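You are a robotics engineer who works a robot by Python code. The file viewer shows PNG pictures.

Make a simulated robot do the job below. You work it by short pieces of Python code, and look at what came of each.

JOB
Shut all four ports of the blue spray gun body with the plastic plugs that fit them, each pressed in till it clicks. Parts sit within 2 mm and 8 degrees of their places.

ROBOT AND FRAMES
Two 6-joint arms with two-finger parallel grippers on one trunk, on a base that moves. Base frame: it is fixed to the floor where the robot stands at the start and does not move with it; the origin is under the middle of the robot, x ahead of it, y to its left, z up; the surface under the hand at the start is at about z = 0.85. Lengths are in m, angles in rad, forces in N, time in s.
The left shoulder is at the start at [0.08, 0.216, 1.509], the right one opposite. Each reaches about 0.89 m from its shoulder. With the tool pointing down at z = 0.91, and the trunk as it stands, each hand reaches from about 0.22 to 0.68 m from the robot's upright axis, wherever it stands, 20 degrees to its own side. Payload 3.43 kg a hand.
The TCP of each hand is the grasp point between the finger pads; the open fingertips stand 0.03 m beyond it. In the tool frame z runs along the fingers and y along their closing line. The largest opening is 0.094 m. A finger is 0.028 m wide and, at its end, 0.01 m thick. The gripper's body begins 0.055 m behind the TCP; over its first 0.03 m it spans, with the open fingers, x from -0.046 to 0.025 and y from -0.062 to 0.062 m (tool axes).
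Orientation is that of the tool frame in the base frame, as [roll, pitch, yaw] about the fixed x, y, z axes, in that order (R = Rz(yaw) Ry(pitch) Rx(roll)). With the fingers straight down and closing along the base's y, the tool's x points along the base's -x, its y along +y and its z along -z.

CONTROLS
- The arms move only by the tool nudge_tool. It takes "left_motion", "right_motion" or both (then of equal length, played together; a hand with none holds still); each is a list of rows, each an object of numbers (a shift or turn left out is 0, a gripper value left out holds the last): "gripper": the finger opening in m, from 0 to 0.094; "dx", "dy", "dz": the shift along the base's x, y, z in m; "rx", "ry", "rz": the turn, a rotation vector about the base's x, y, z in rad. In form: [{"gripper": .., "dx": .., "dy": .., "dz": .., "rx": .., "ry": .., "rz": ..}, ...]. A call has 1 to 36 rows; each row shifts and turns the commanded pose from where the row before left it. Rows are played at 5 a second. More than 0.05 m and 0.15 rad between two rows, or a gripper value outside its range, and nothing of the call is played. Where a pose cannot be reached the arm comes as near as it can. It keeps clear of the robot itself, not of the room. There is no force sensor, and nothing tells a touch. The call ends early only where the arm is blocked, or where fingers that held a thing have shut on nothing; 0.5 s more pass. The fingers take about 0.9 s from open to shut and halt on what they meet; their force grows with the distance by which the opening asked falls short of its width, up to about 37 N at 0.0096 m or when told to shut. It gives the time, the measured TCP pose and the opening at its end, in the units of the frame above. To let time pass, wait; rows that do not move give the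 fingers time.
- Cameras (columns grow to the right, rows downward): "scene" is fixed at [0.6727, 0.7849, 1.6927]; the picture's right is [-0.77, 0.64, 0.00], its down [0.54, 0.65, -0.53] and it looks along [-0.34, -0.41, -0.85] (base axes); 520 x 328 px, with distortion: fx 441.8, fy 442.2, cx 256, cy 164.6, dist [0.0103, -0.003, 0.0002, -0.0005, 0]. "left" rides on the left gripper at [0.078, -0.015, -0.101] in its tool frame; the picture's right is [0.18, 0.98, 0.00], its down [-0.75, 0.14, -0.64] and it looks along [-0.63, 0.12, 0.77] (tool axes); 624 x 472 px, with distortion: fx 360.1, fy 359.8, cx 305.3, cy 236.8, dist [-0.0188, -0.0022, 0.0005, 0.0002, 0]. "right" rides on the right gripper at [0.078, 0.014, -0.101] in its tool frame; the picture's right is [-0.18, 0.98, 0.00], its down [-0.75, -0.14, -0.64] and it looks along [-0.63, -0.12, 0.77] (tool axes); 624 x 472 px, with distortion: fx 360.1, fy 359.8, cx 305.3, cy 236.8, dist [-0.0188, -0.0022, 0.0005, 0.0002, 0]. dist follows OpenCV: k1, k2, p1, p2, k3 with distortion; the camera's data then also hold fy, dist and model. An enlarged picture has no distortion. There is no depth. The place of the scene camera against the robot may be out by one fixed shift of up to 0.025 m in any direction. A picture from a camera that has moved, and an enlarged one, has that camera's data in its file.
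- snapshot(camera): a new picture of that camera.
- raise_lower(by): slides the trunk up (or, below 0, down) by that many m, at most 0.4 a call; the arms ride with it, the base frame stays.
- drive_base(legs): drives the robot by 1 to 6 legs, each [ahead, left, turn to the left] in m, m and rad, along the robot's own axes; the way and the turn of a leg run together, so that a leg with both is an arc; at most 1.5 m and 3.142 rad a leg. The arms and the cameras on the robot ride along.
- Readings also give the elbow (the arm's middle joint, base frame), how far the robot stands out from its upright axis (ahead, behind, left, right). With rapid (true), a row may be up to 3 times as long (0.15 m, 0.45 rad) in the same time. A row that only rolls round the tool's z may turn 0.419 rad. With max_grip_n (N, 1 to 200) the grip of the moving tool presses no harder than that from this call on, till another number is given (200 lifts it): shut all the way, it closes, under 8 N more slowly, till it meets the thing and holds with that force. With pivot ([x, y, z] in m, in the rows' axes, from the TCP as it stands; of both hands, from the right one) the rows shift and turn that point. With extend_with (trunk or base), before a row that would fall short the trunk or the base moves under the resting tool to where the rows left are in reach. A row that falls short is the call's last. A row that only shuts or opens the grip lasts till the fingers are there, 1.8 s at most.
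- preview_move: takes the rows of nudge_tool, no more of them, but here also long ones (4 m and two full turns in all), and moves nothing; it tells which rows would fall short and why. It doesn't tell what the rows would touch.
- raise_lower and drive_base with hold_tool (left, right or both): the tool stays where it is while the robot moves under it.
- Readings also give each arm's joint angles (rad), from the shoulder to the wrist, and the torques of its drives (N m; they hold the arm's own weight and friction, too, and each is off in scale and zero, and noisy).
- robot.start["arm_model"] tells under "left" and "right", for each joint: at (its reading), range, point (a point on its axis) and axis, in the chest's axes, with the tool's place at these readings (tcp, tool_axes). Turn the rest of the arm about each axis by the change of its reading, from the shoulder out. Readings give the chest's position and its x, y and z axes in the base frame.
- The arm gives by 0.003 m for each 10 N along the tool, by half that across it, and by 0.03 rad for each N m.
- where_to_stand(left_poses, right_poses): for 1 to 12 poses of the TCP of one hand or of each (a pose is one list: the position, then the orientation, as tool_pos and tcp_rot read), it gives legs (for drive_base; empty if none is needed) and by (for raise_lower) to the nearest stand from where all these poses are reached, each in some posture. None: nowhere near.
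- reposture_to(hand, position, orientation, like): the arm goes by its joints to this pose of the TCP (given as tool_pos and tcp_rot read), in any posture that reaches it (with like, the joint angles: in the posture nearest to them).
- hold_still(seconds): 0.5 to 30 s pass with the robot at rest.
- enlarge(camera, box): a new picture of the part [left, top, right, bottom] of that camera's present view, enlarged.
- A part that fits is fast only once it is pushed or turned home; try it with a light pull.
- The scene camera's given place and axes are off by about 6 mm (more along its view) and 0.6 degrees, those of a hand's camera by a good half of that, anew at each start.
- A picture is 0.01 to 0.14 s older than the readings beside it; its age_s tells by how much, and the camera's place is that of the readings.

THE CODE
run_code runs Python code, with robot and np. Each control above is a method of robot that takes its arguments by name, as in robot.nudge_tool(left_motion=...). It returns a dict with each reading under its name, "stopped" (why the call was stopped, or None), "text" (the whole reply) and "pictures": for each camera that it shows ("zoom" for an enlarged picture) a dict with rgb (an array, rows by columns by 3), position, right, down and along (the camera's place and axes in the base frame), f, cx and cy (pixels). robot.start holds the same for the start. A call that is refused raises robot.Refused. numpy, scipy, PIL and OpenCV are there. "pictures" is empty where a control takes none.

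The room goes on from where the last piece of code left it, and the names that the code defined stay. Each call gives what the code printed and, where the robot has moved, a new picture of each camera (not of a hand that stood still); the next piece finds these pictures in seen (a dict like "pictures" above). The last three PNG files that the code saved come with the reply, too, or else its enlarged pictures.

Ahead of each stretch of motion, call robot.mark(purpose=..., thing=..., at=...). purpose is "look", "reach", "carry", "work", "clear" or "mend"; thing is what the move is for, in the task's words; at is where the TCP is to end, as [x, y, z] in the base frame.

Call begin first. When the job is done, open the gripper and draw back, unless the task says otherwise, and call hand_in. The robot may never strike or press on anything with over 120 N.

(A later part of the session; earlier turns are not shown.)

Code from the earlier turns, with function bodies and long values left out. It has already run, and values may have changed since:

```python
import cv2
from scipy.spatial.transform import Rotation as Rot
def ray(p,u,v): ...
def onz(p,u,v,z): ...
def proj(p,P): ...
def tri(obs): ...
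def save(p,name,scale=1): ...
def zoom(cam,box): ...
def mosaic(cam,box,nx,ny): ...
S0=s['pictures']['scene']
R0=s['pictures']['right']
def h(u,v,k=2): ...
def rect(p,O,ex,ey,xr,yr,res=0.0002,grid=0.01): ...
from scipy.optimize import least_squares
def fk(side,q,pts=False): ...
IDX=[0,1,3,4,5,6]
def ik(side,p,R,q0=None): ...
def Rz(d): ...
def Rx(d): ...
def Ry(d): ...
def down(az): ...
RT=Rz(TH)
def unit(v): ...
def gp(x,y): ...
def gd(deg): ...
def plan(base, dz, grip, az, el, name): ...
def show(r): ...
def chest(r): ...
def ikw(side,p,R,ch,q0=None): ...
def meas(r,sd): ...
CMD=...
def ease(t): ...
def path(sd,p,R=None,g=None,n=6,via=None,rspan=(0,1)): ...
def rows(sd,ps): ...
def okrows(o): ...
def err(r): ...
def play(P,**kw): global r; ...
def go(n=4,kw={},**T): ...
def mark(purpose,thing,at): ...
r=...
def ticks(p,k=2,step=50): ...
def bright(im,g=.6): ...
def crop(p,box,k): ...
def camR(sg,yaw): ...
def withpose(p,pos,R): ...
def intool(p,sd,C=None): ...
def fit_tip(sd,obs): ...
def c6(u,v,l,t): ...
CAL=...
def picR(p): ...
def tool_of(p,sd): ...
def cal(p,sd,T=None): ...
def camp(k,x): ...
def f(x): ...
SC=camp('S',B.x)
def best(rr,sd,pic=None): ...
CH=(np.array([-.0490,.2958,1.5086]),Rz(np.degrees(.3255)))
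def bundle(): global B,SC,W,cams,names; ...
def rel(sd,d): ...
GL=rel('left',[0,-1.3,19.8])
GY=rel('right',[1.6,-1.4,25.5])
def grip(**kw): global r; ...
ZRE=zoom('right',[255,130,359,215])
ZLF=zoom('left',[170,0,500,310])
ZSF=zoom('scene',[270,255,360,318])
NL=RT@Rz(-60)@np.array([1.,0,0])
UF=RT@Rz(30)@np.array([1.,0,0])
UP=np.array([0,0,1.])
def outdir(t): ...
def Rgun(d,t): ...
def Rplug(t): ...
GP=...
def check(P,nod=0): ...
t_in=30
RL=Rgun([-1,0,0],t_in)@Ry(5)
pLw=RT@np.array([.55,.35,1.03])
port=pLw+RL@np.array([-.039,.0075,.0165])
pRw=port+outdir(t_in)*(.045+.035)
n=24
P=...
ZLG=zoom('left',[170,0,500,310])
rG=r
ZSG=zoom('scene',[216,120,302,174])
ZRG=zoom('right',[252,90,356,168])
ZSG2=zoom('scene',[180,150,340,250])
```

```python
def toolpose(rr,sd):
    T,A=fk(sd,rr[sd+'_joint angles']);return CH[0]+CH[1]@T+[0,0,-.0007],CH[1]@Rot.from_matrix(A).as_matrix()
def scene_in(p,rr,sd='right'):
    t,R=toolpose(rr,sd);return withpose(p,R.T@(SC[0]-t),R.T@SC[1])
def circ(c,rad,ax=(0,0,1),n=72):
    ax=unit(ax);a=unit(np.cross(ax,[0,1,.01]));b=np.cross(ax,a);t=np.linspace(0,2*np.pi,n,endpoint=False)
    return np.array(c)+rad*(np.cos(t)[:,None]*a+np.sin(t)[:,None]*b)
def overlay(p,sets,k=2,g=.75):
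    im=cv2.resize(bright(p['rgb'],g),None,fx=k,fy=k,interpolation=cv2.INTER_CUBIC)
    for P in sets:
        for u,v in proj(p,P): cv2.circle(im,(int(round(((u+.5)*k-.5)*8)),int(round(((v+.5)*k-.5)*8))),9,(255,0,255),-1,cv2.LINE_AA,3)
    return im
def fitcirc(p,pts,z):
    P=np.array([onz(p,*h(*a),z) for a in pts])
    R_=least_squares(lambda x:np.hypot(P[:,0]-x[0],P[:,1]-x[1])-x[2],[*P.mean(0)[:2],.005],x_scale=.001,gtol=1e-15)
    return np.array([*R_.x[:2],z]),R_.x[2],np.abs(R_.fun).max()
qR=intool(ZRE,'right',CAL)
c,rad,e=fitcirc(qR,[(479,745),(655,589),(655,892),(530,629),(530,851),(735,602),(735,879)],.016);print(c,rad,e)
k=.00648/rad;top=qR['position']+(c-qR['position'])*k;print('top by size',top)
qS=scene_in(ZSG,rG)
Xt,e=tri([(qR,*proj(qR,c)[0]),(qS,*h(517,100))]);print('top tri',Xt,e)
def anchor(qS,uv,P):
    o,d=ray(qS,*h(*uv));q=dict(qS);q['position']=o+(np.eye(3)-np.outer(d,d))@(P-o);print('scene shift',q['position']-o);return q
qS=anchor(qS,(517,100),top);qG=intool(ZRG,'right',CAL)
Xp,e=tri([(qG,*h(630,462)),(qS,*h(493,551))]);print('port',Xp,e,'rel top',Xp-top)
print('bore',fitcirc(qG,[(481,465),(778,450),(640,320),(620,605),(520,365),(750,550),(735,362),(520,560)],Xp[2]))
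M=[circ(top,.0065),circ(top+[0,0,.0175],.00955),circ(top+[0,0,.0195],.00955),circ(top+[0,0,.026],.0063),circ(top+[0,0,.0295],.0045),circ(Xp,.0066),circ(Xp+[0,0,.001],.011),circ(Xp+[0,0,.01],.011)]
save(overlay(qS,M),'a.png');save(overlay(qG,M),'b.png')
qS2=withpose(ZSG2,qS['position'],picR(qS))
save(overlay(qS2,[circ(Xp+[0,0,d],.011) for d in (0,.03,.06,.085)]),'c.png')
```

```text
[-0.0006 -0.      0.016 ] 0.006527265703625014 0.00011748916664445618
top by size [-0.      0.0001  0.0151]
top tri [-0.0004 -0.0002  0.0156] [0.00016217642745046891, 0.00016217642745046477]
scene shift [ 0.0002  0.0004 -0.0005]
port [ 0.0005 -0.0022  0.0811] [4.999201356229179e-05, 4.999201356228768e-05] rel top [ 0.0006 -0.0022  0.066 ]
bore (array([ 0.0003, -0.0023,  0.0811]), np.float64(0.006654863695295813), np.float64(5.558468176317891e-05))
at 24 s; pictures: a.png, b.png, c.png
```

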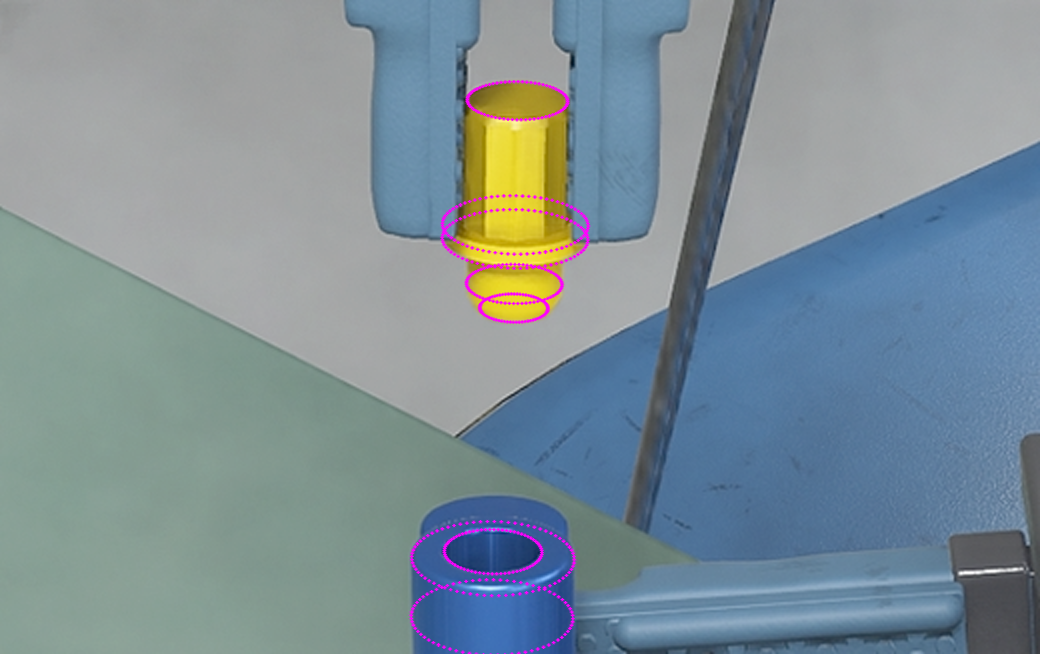

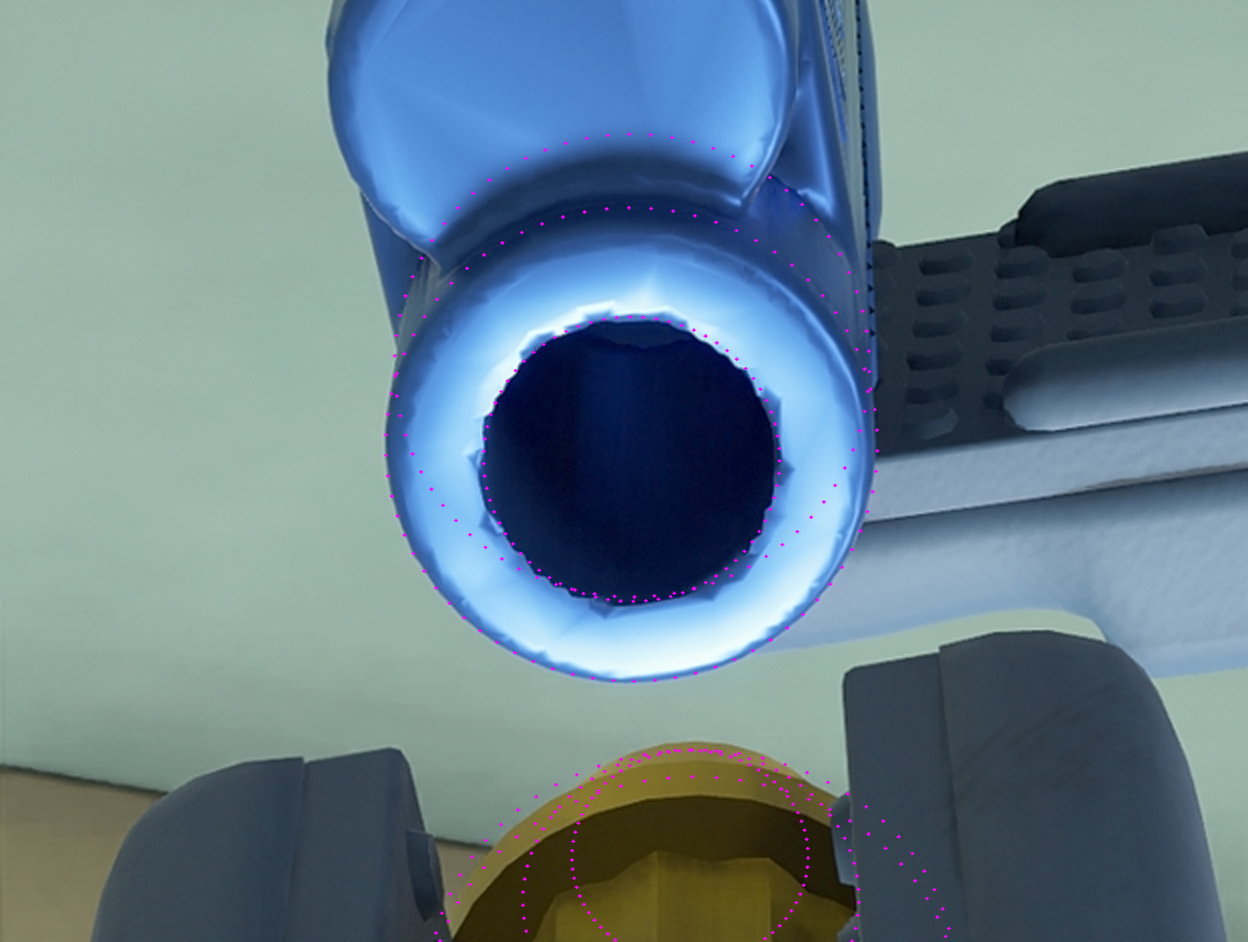

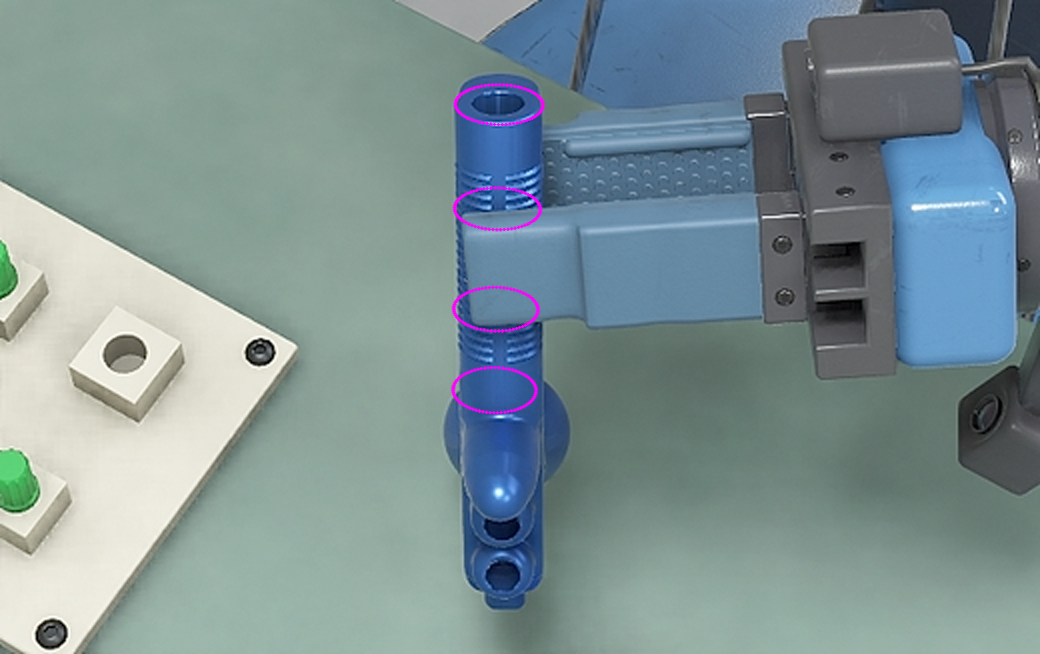

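```python
def relpose(sd,d,rot=(0,0,0),piv=(0,0,45)):
    p,R,_=CMD[sd];Rn=R@Rot.from_rotvec(np.radians(rot)).as_matrix();piv=np.array(piv)*1e-3
    return dict(p=p+R@(np.array(d)*1e-3+piv)-Rn@piv,R=Rn)
def zat(cam,P,w):
    if cam=='scene':
        t,R=toolpose(r,'right');u,v=proj(withpose(S0,*SC),t+R@np.array(P))[0];hh=w*328/520
    else:
        u,v=proj(intool(R0,'right',CAL),np.array(P))[0];hh=w*472/624
    l=int(round(u-w/2));t_=max(0,int(round(v-hh/2)));return zoom(cam,[l,t_,l+w,t_+int(hh)])
T=relpose('right',[.7,-2.1,33],(-1.2,0,0));mark('carry','yellow plug to the inlet port',T['p'])
go(n=6,right=T)
ZS=zoom('scene',[216,120,302,174]);ZR=zoom('right',[255,120,359,198])
save(bright(ZS['rgb'],.8),'a.png',2);save(bright(ZR['rgb'],.7),'b.png',2)
```

```text
t 26.0 stopped None
  left [0.4062, 0.5104, 1.0303] [1.735, 1.038, 1.048] 0.0357 q [0.04, -0.093, 0.0, 1.473, 1.59, -1.025, -2.272] tau [0.08, 7.9, -0.21, 8.77, 1.58, -0.33, -0.14]
  right [0.3992, 0.4679, 1.1069] [3.115, 0.527, -2.296] 0.0132 q [-0.52, 0.091, 0.0, 2.026, 0.026, -1.59, 0.0] tau [0.76, 10.26, 1.05, 7.39, -0.12, 0.37, -0.14]
  base [-0.0485, 0.2951, 0.326] chest [-0.0477, 0.2968, 1.5079]
  err left (tool mm) [-0.1  0.5 -0.2] mrad [-2. 10.  1.]
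  err right (tool mm) [-0.2  0.5 -0.3] mrad [-1. -4.  8.]
["right joints allow a turn about the tool's z of: [2.967, -2.967]"]
at 26 s; pictures: scene, right, a.png, b.png
```

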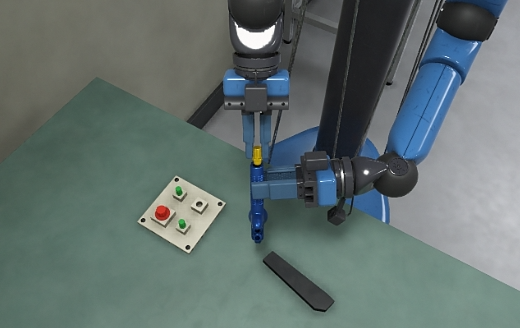

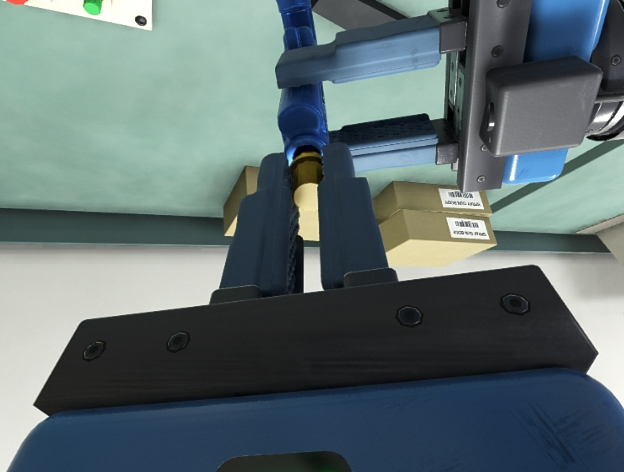

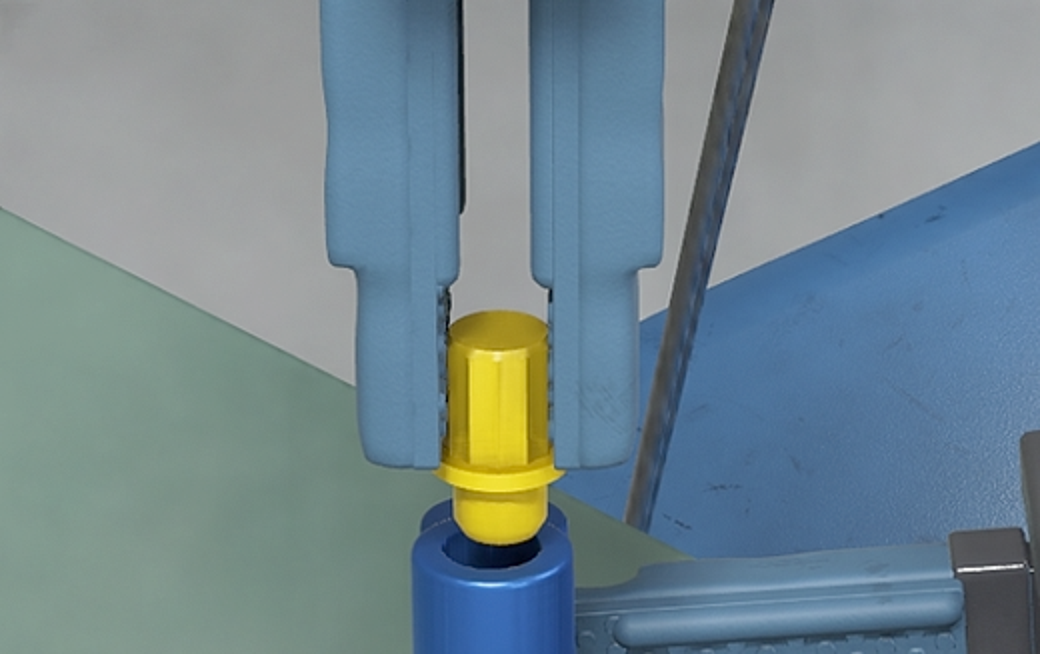

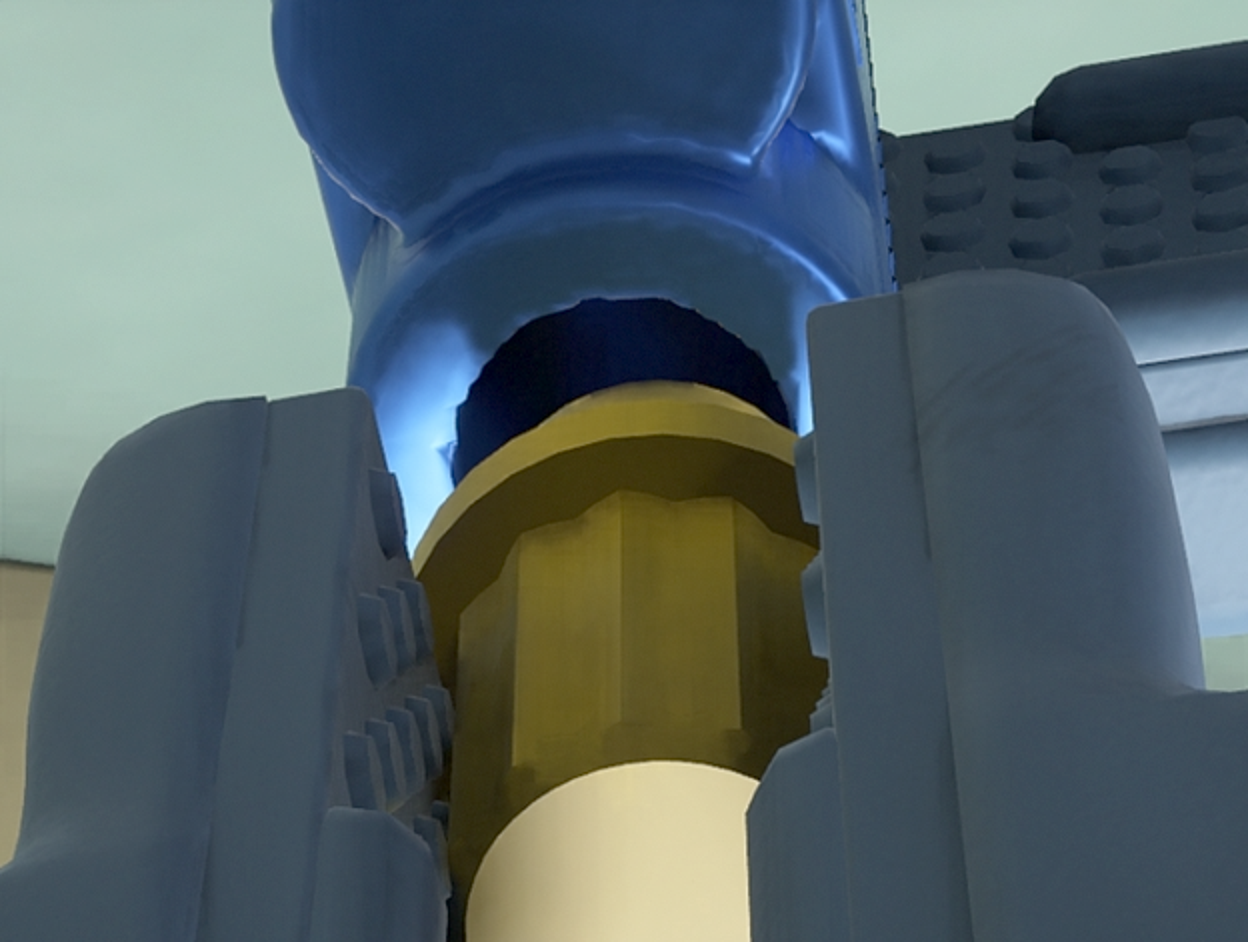

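```python
def solve_port(ZS,ZR,top,uvtop,uvport,rim,rad=None,ax=(0,0,1)):
    qS=anchor(scene_in(ZS,r),uvtop,top);qR=intool(ZR,'right',CAL);ax=unit(ax)
    rays=[ray(qR,*h(*a)) for a in rim];o,d=ray(qS,*h(*uvport))
    def f(x):
        c=x[:3]*1e-3;res=[]
        for o1,d1 in rays:
            P=o1+d1*((c-o1)@ax)/(d1@ax);res.append(np.linalg.norm(P-c)*1e3-x[3])
        res+=list(2*(np.eye(3)-np.outer(d,d))@(c-o)*1e3)
        if rad:res.append(10*(x[3]-rad))
        return res
    R_=least_squares(f,[0,0,55,rad or 5]);print('port',R_.x.round(2),'rel top',(R_.x[:3]-top*1e3).round(2),'res',np.abs(R_.fun).max().round(2))
    return R_.x[:3]*1e-3,qS,qR
top=np.array([-.0004,0,.0156])
Xp,qS,qR=solve_port(ZS,ZR,top,(499,329),(492,548),[(455,470),(460,405),(500,345),(560,308),(630,297),(700,315),(755,355),(790,415)],6.65)
print('axis in scene px',(proj(qS,[top+[0,0,.025]])+.5)*2-.5)
```

```text
scene shift [ 0.0002  0.0002 -0.0005]
port [-0.08 -1.1  48.32  6.65] rel top [ 0.32 -1.1  32.72] res 0.1
axis in scene px [[499.9355 498.031 ]]
at 26 s; pictures: none, as the robot has not moved
```

```python
def line(sd,pts,g=None): return [(rel(sd,d),CMD[sd][1],g) for d in pts]
mark('work','press the yellow plug into the inlet port',rel('right',[.3,-1.1,17.5]))
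play({'right':line('right',[[.3,-1.1,z_] for z_ in (1,2.5,4,6,8,10,12,13.7,15,16.3,17.5)])})
ZS=zoom('scene',[216,130,302,184]);ZR=zoom('right',[255,120,359,198]);ZLx=zoom('left',[255,225,359,303])
save(bright(ZS['rgb'],.8),'a.png',2);save(bright(ZR['rgb'],.7),'b.png',2);save(bright(ZLx['rgb'],.7),'c.png',1)
```

```text
t 28.3 stopped None
  left [0.4065, 0.5124, 1.0299] [1.744, 1.039, 1.06] 0.0357 q [0.04, -0.093, 0.0, 1.47, 1.587, -1.019, -2.269] tau [-1.24, 8.29, -0.19, 9.97, 2.21, -1.47, -0.24]
  right [0.4042, 0.4727, 1.094] [3.113, 0.524, -2.296] 0.0132 q [-0.515, 0.096, 0.0, 1.976, 0.031, -1.545, -0.005] tau [0.45, 10.93, 0.97, 5.84, -0.41, 0.76, -0.11]
  base [-0.0485, 0.2951, 0.326] chest [-0.0477, 0.2967, 1.5079]
  err left (tool mm) [ 1.2  1.8 -1.2] mrad [-4. 16. -1.]
  err right (tool mm) [-0.1  0.6 -3.2] mrad [-3. -1.  8.]
["right joints allow a turn about the tool's z of: [2.967, -2.967]"]
at 28 s; pictures: scene, right, a.png, b.png, c.png
```

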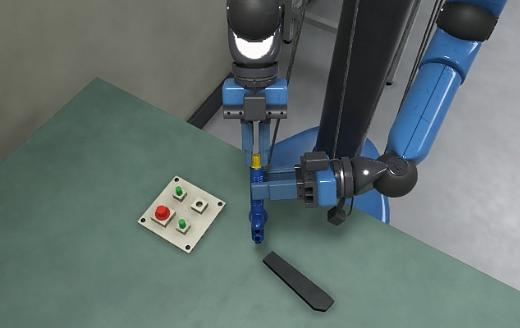

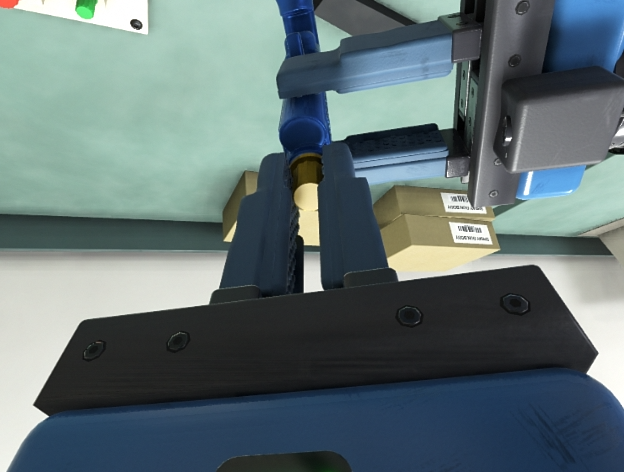

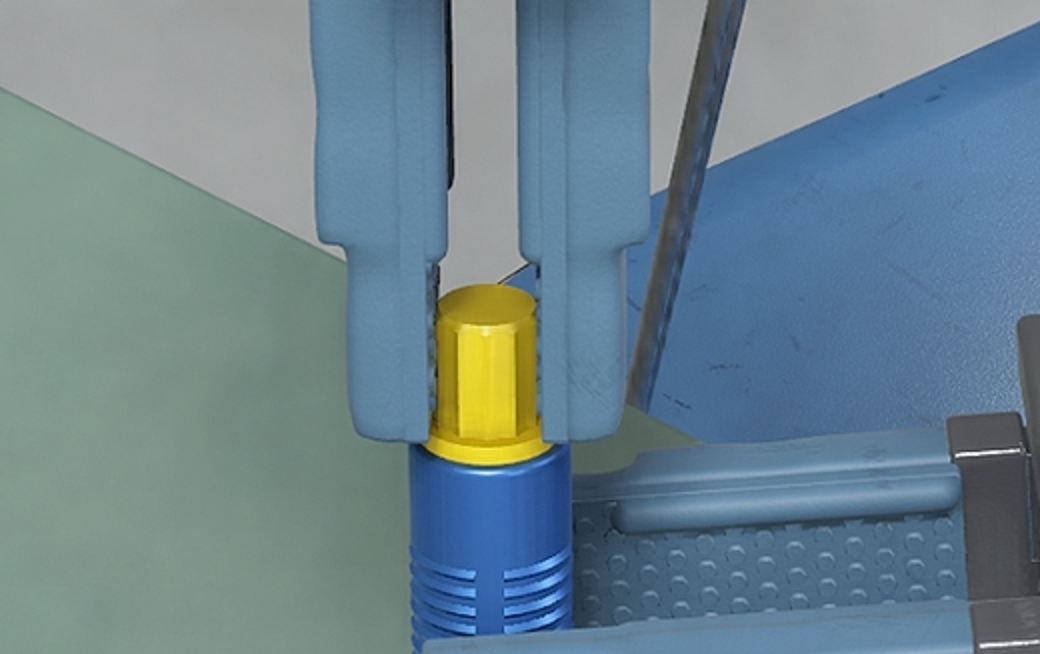

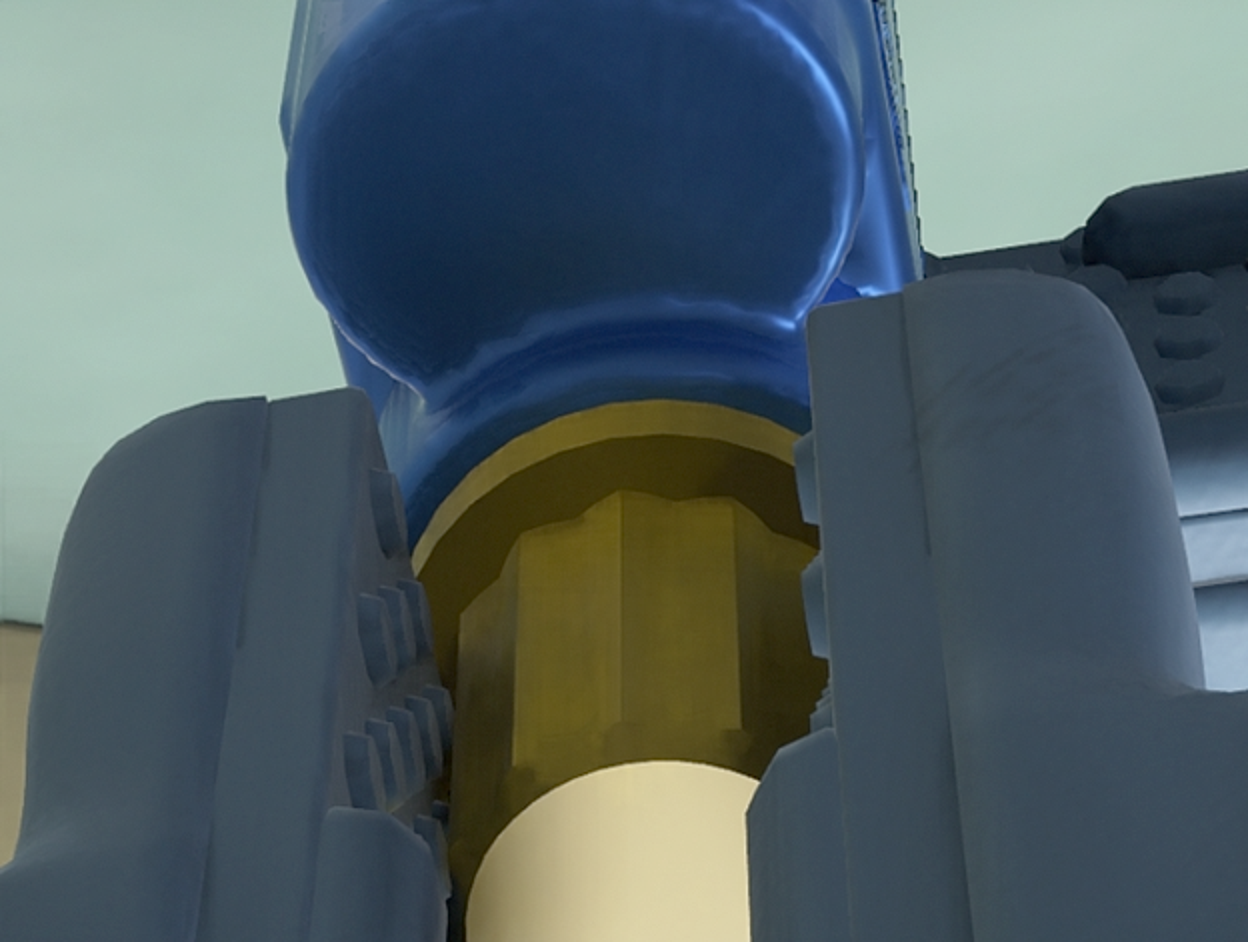

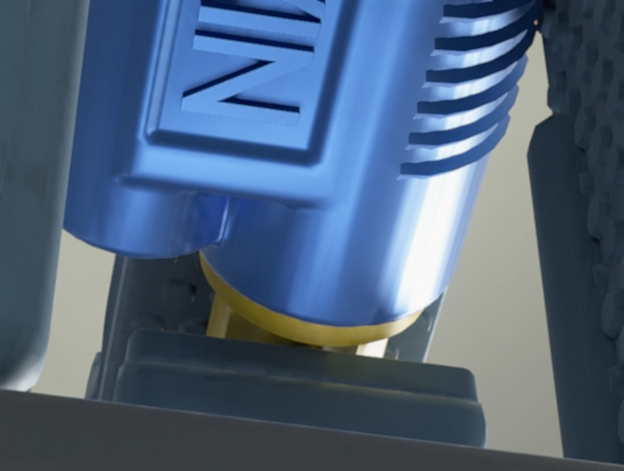

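```python
def force(sd,rr,ref,pt):
    q=np.array(rr[sd+'_joint angles']);J=[]
    T0,A0=fk(sd,q);P0=T0+A0@np.array(pt)*1e-3
    for i in IDX:
        q2=q.copy();q2[i]+=1e-4;T,A=fk(sd,q2);J.append((T+A@np.array(pt)*1e-3-P0)/1e-4)
    w=1/np.array([.6,.9,.6,.15,.15,.1]);dt=(np.array(rr[sd+'_joint torques'])-ref[sd+'_joint torques'])[IDX]
    F=-np.linalg.lstsq(np.array(J)*w[:,None],dt*w,rcond=None)[0]
    print('force on',sd,'in right tool axes',(CMD['right'][1].T@CH[1]@F).round(1))
old=(ZS,ZR,ZLx);force('left',r,rG,[-39,7.5,17])
mark('work','press the yellow plug into the inlet port',rel('right',[0,0,5]))
play({'right':line('right',[[0,0,z_] for z_ in (1,2.2,3.4,4.4,5)])});force('left',r,rG,[-39,7.5,17])
ZS=zoom('scene',[216,130,302,184]);ZR=zoom('right',[255,120,359,198]);ZLx=zoom('left',[255,225,359,303])
def pair(a,b,name,k=1,g=.75,cr=None):
    A,B_=a['rgb'],b['rgb']
    if cr:A=A[cr[1]:cr[3],cr[0]:cr[2]];B_=B_[cr[1]:cr[3],cr[0]:cr[2]]
    save(bright(np.hstack([A,B_]),g),name,k)
pair(old[0],ZS,'a.png',4,cr=(170,130,320,320));pair(old[1],ZR,'b.png');pair(old[2],ZLx,'c.png')
```

```text
force on left in right tool axes [-1.7 -1.3  5.7]
t 29.3 stopped None
  left [0.4072, 0.5124, 1.0271] [1.751, 1.04, 1.068] 0.0357 q [0.04, -0.091, 0.0, 1.466, 1.585, -1.016, -2.269] tau [-3.11, 7.97, -0.06, 11.94, 2.73, -2.46, -0.26]
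  right [0.4045, 0.4753, 1.0924] [3.113, 0.524, -2.295] 0.0132 q [-0.515, 0.098, 0.0, 1.967, 0.031, -1.541, -0.005] tau [0.09, 10.01, 0.98, 4.01, -0.54, 1.21, -0.15]
  base [-0.0485, 0.2951, 0.326] chest [-0.0476, 0.2968, 1.5079]
  err left (tool mm) [ 3.8  0.8 -0.4] mrad [-4. 20. -3.]
  err right (tool mm) [-1.1  2.1 -5.7] mrad [-3. -1.  7.]
["right joints allow a turn about the tool's z of: [2.967, -2.967]"]
force on left in right tool axes [-3.1 -0.3 11.1]
at 29 s; pictures: scene, a.png, b.png, c.png
```

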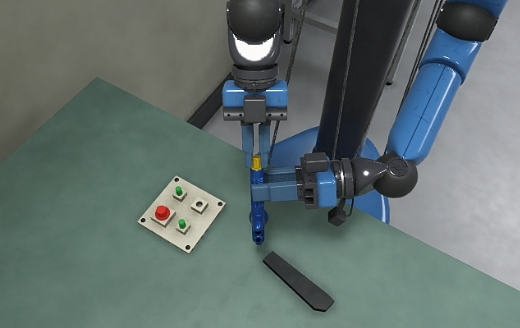

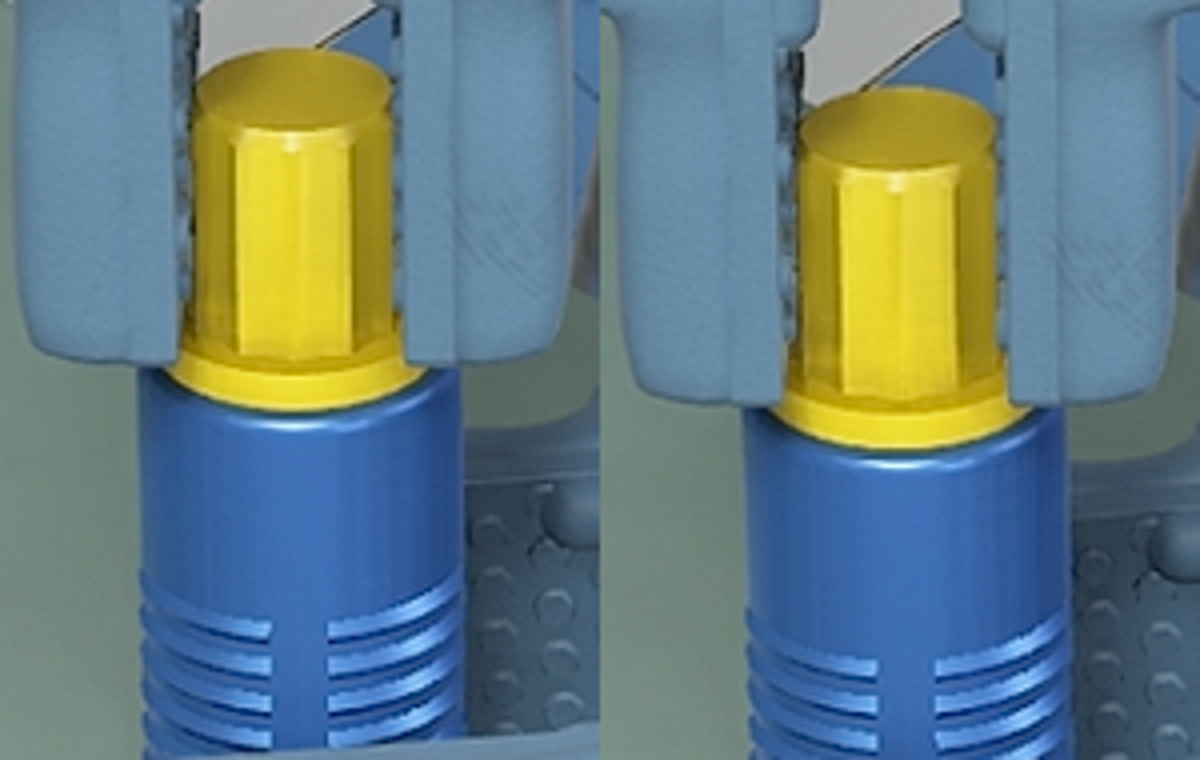

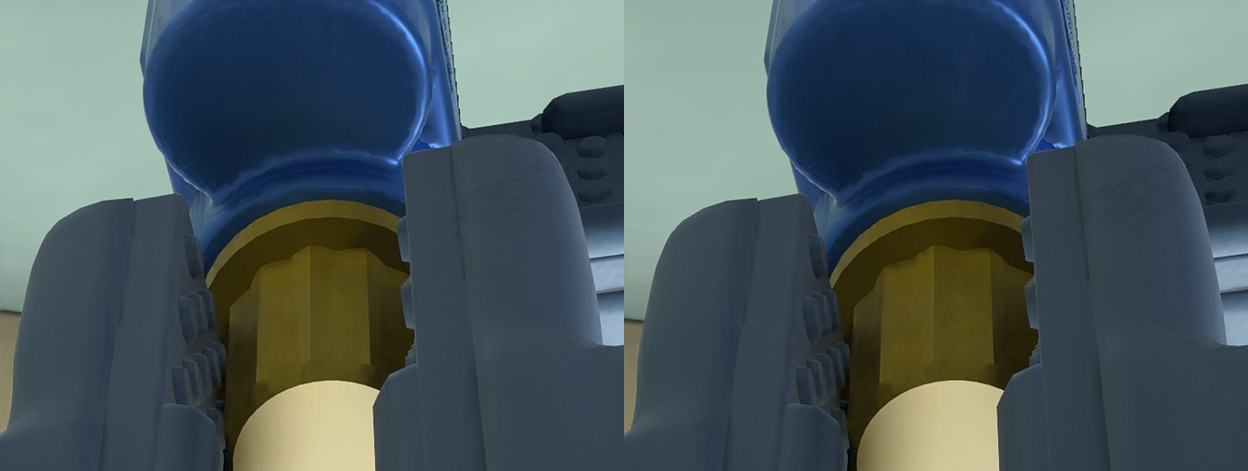

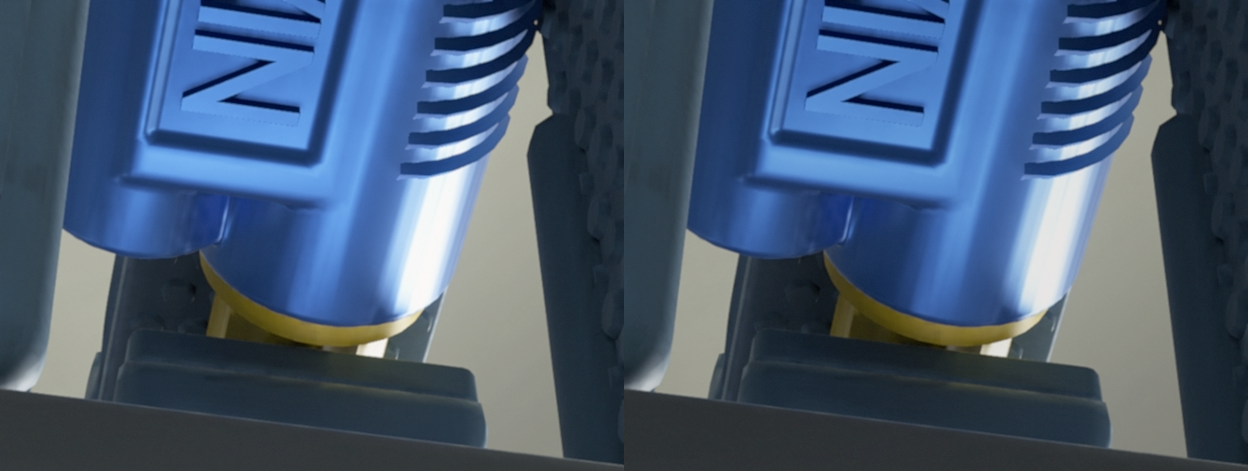

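```python
qR=intool(ZR,'right',CAL);qG=intool(ZRG,'right',CAL)
X1=np.array([.00035,-.00225,.0813]);X2=np.array([-.00008,-.0011,.04832]);R12=Rot.from_rotvec(np.radians([-1.2,0,0])).as_matrix()
A=withpose(qG,R12.T@(qG['position']-X1),R12.T@picR(qG));B_=withpose(qR,qR['position']-X2,picR(qR))
for a,b,c in [((441,271),(408,247),(427,417)),((749,207),(757,166),(798,329))]:
    for zz in (.004,.005):
        Pa=onz(A,*h(*a),zz);Pb=onz(B_,*h(*b),zz);o,d=ray(qR,*h(*c));t=(Pb[0]+top[0]-o[0])/d[0]
        print(Pa*1e3,Pb*1e3,'mouth rel top',((o+d*t)-Pb-top)*1e3)
qS=anchor(scene_in(ZS,r),(488,323),top)
M=[circ(top,.0065),circ(top+[0,0,.019],.0094),circ(top+[0,0,.020],.011)]
save(overlay(qS,M,k=4)[480:1200,650:1300],'a.png');save(overlay(qR,M),'b.png')
```

```text
[ 8.5405 -7.0128  4.    ] [ 8.2201 -6.8909  4.    ] mouth rel top [ 0.      0.0217 18.9396]
[ 8.1736 -7.1498  5.    ] [ 7.7716 -7.0237  5.    ] mouth rel top [ 0.      0.0294 18.8469]
[8.9477 6.8999 4.    ] [8.9967 6.827  4.    ] mouth rel top [ 0.     -0.0445 19.2628]
[8.583  6.8367 5.    ] [8.5531 6.7823 5.    ] mouth rel top [ 0.     -0.0376 19.1721]
scene shift [ 0.0001 -0.     -0.0002]
at 29 s; pictures: a.png, b.png
```

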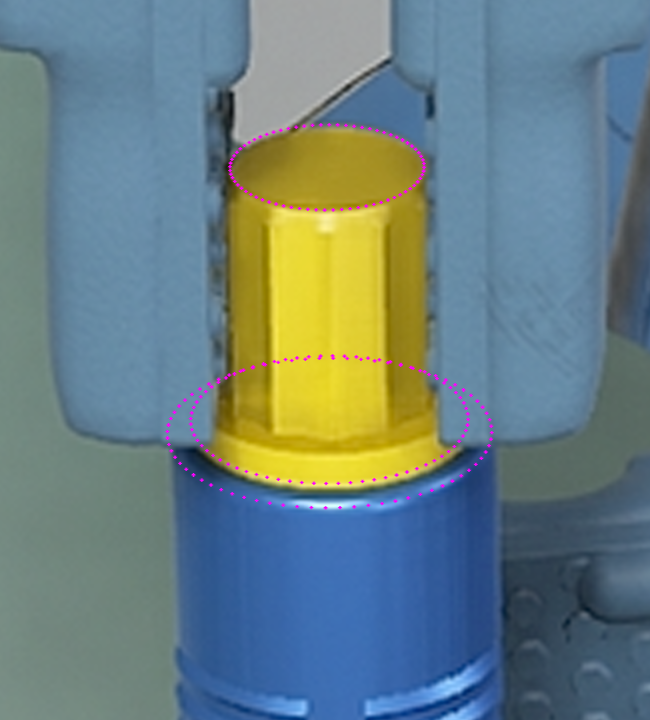

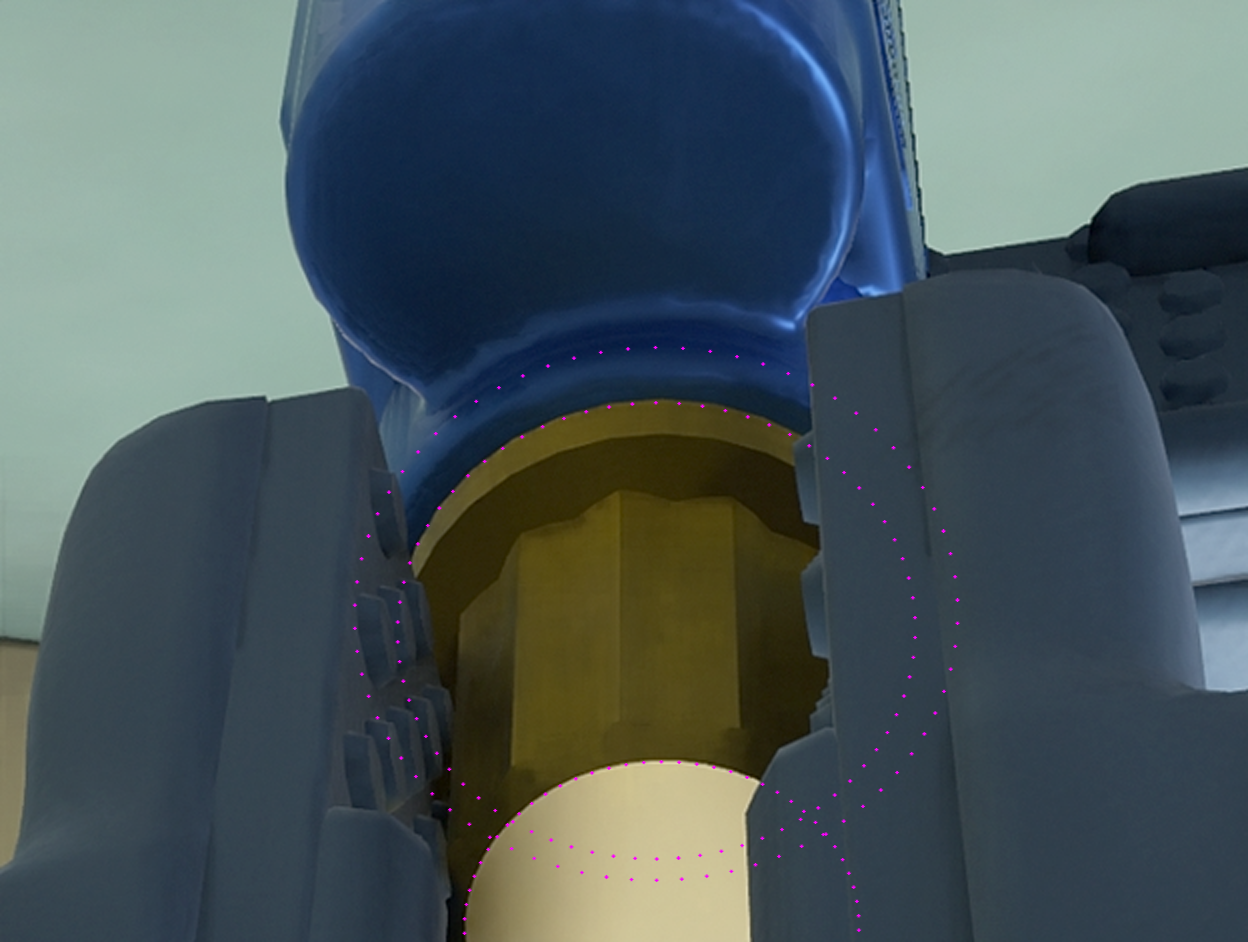

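```python
old=(ZS,ZR,ZLx)
mark('work','light pull on the yellow plug',rel('right',[0,0,-12.3]))
play({'right':line('right',[[0,0,z_] for z_ in (-2,-5,-8,-10,-11.4,-12.3)])});force('left',r,rG,[-39,7.5,17])
ZS=zoom('scene',[216,130,302,184]);ZR=zoom('right',[255,120,359,198]);ZLx=zoom('left',[255,225,359,303])
pair(old[0],ZS,'a.png',4,cr=(170,120,320,310));pair(old[1],ZR,'b.png');pair(old[2],ZLx,'c.png')
```

```text
t 30.9 stopped None
  left [0.4055, 0.5103, 1.0304] [1.733, 1.041, 1.04] 0.0357 q [0.042, -0.087, 0.0, 1.464, 1.593, -1.031, -2.272] tau [0.02, 8.12, -0.14, 8.58, 1.4, -0.35, -0.12]
  right [0.4038, 0.4719, 1.0985] [3.116, 0.527, -2.295] 0.0132 q [-0.515, 0.094, 0.0, 1.991, 0.03, -1.559, -0.005] tau [0.78, 11.57, 1.5, 8.01, -0.29, 0.47, -0.23]
  base [-0.0485, 0.2951, 0.326] chest [-0.0478, 0.2967, 1.5079]
  err left (tool mm) [-0.4  0.1 -0.7] mrad [ 2.  6. -1.]
  err right (tool mm) [-1.6  0.5 -0.3] mrad [-0. -4.  7.]
["right joints allow a turn about the tool's z of: [2.967, -2.967]"]
force on left in right tool axes [-0.5  0.1 -0.7]
at 31 s; pictures: scene, right, a.png, b.png, c.png
```

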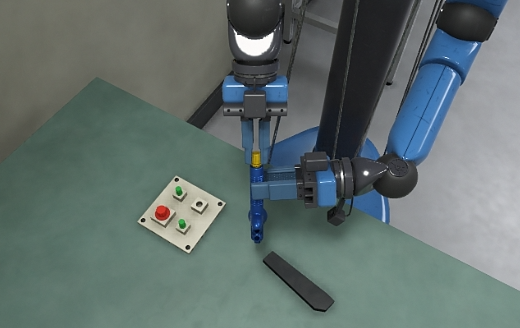

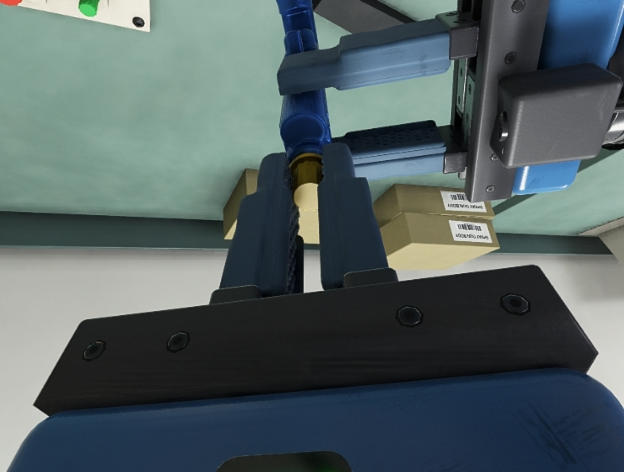

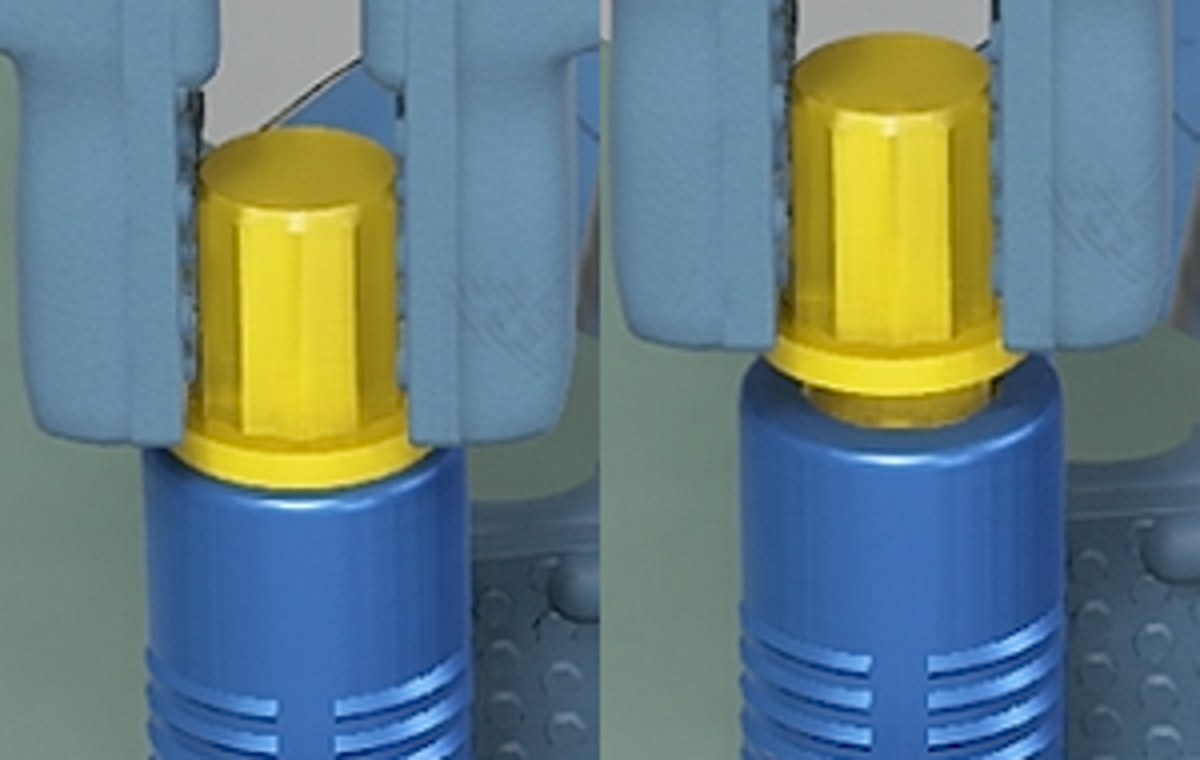

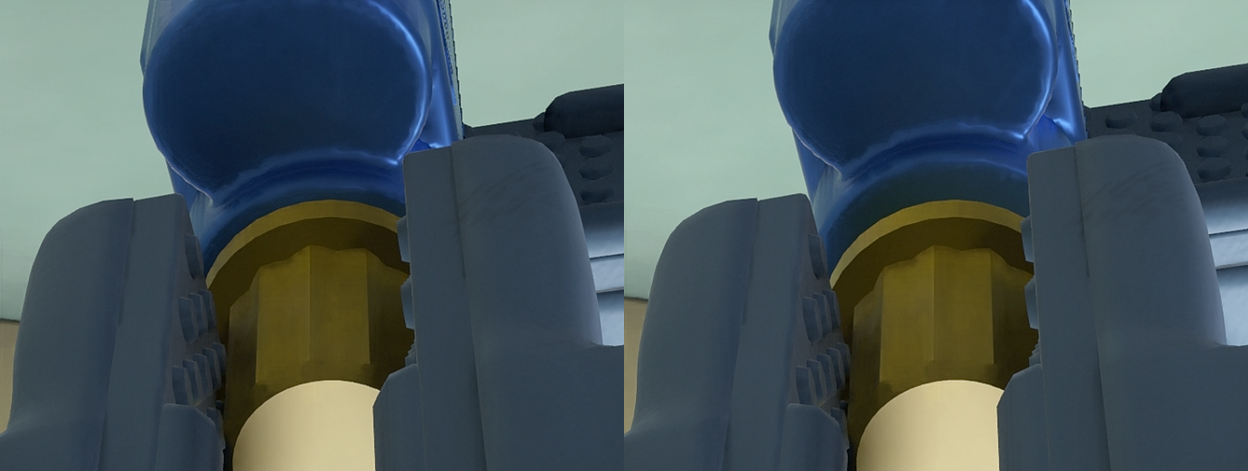

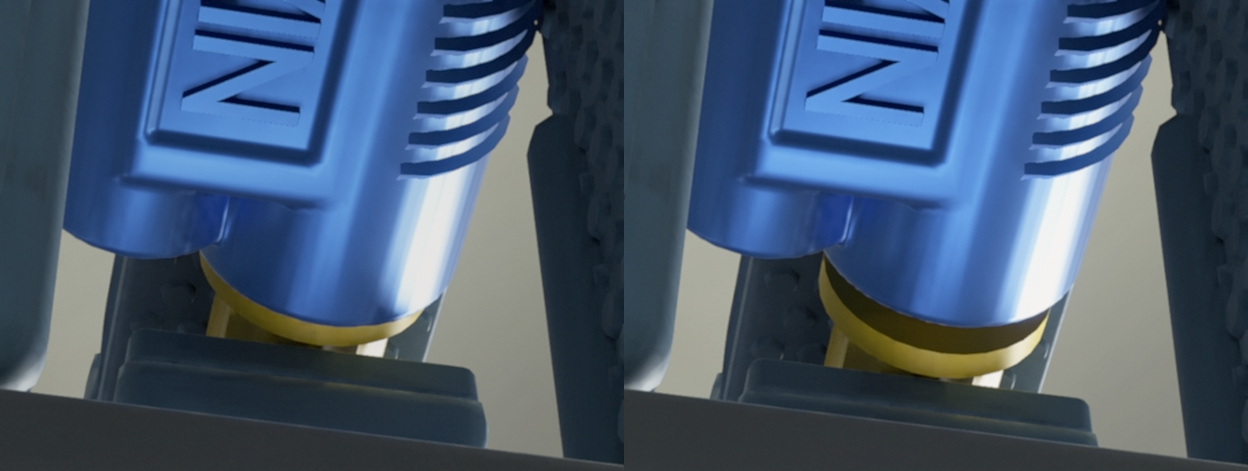

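```python
mark('work','lift the yellow plug clear and press it home again',rel('right',[0,0,3.5+17]))
play({'right':line('right',[[0,0,z_] for z_ in (-2,-5,-8,-9,-9,-8,-6,-3,0,3,6,9,12,14,15)])});force('left',r,rG,[-39,7.5,17])
def three(): return zoom('scene',[216,130,302,184]),zoom('right',[255,120,359,198]),zoom('left',[255,225,359,303])
def shift(a,b,box):
    l,t,r_,b_=box;A=cv2.cvtColor(np.asarray(a['rgb']).astype(np.uint8),cv2.COLOR_RGB2GRAY).astype(np.float32);B_=cv2.cvtColor(np.asarray(b['rgb']).astype(np.uint8),cv2.COLOR_RGB2GRAY).astype(np.float32)
    m=cv2.matchTemplate(B_,A[t:b_,l:r_],cv2.TM_CCOEFF_NORMED);_,sc,_,(x,y)=cv2.minMaxLoc(m)
    sub=lambda a,b,c:(a-c)/(2*(a-2*b+c))
    dx=sub(*m[y,x-1:x+2]) if 0<x<m.shape[1]-1 else 0;dy=sub(*m[y-1:y+2,x]) if 0<y<m.shape[0]-1 else 0
    return np.round([x+dx-l,y+dy-t,sc],2)
SEQ=[old,three()]
def rep(): print('gun in R',shift(old[1],SEQ[-1][1],(220,130,400,190)),'plug in R',shift(old[1],SEQ[-1][1],(250,210,380,280)),'flange in L',shift(old[2],SEQ[-1][2],(230,328,400,360)),'gun in L',shift(old[2],SEQ[-1][2],(150,50,330,200)))
rep()
for i in range(2):
    play({'right':line('right',[[0,0,z_] for z_ in (1.5,3)])});force('left',r,rG,[-39,7.5,17]);SEQ.append(three());rep()
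pair(old[0],SEQ[-1][0],'a.png',4,cr=(170,130,320,320));pair(old[1],SEQ[-1][1],'b.png');pair(old[2],SEQ[-1][2],'c.png')
```

```text
t 34.1 stopped None
  left [0.4084, 0.5136, 1.0259] [1.759, 1.044, 1.077] 0.0357 q [0.044, -0.087, 0.0, 1.463, 1.581, -1.019, -2.264] tau [-3.91, 9.12, 0.02, 13.62, 3.47, -3.15, -0.28]
  right [0.4056, 0.476, 1.0915] [3.112, 0.525, -2.295] 0.0132 q [-0.515, 0.101, 0.0, 1.96, 0.033, -1.538, -0.007] tau [0.66, 8.35, 1.1, 3.06, -0.55, 1.14, -0.18]
  base [-0.0485, 0.2951, 0.326] chest [-0.0476, 0.2968, 1.5079]
  err left (tool mm) [ 5.7  1.6 -0.1] mrad [-4. 24. -7.]
  err right (tool mm) [-1.8  1.7 -7. ] mrad [-4. -2.  7.]
["right joints allow a turn about the tool's z of: [2.967, -2.967]"]
force on left in right tool axes [-2.8 -0.3 16.1]
gun in R [ 0.83 -0.06  0.99] plug in R [-0.01 -0.06  0.99] flange in L [ 0.01 -0.31  1.  ] gun in L [ 0.04 -0.03  1.  ]
t 34.8 stopped None
  left [0.408, 0.5142, 1.025] [1.769, 1.047, 1.085] 0.0357 q [0.044, -0.087, 0.0, 1.461, 1.578, -1.018, -2.26] tau [-5.11, 9.98, 0.05, 14.38, 4.05, -3.81, -0.34]
  right [0.4071, 0.4762, 1.09] [3.113, 0.526, -2.296] 0.0133 q [-0.517, 0.099, 0.0, 1.955, 0.031, -1.531, -0.007] tau [-0.09, 8.3, 0.72, 1.22, -0.57, 1.38, -0.1]
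  base [-0.0485, 0.2951, 0.326] chest [-0.0476, 0.2968, 1.5079]
  err left (tool mm) [ 6.6  1.3 -0.7] mrad [ -1.  27. -11.]
  err right (tool mm) [-2.   0.6 -8.2] mrad [-3. -3.  8.]
["right joints allow a turn about the tool's z of: [2.967, -2.967]"]
force on left in right tool axes [-3.2  0.6 20.3]
gun in R [ 1.1  -0.51  0.98] plug in R [-0.21 -0.19  0.99] flange in L [ 1.03 -1.09  0.99] gun in L [ 0.19 -0.19  1.  ]
t 35.3 stopped None
  left [0.4075, 0.5147, 1.0238] [1.776, 1.051, 1.095] 0.0357 q [0.044, -0.087, 0.0, 1.459, 1.576, -1.014, -2.257] tau [-5.97, 10.46, 0.0, 15.29, 4.33, -4.41, -0.39]
  right [0.406, 0.4786, 1.0885] [3.113, 0.528, -2.296] 0.0133 q [-0.517, 0.101, 0.0, 1.95, 0.033, -1.524, -0.007] tau [0.68, 8.29, 1.1, -0.1, -0.5, 1.51, -0.12]
  base [-0.0485, 0.2951, 0.326] chest [-0.0476, 0.2968, 1.5079]
  err left (tool mm) [ 7.8  0.8 -1.3] mrad [ -2.  31. -16.]
  err right (tool mm) [-2.2  3.  -9.3] mrad [-3. -5.  8.]
["right joints allow a turn about the tool's z of: [2.967, -2.967]"]
force on left in right tool axes [-3.9  1.2 23.4]
gun in R [ 1.36 -1.23  0.98] plug in R [-0.46 -0.26  0.98] flange in L [ 2.61 -2.4   0.97] gun in L [ 0.45 -0.39  0.99]
at 35 s; pictures: scene, right, left, a.png, b.png, c.png
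```

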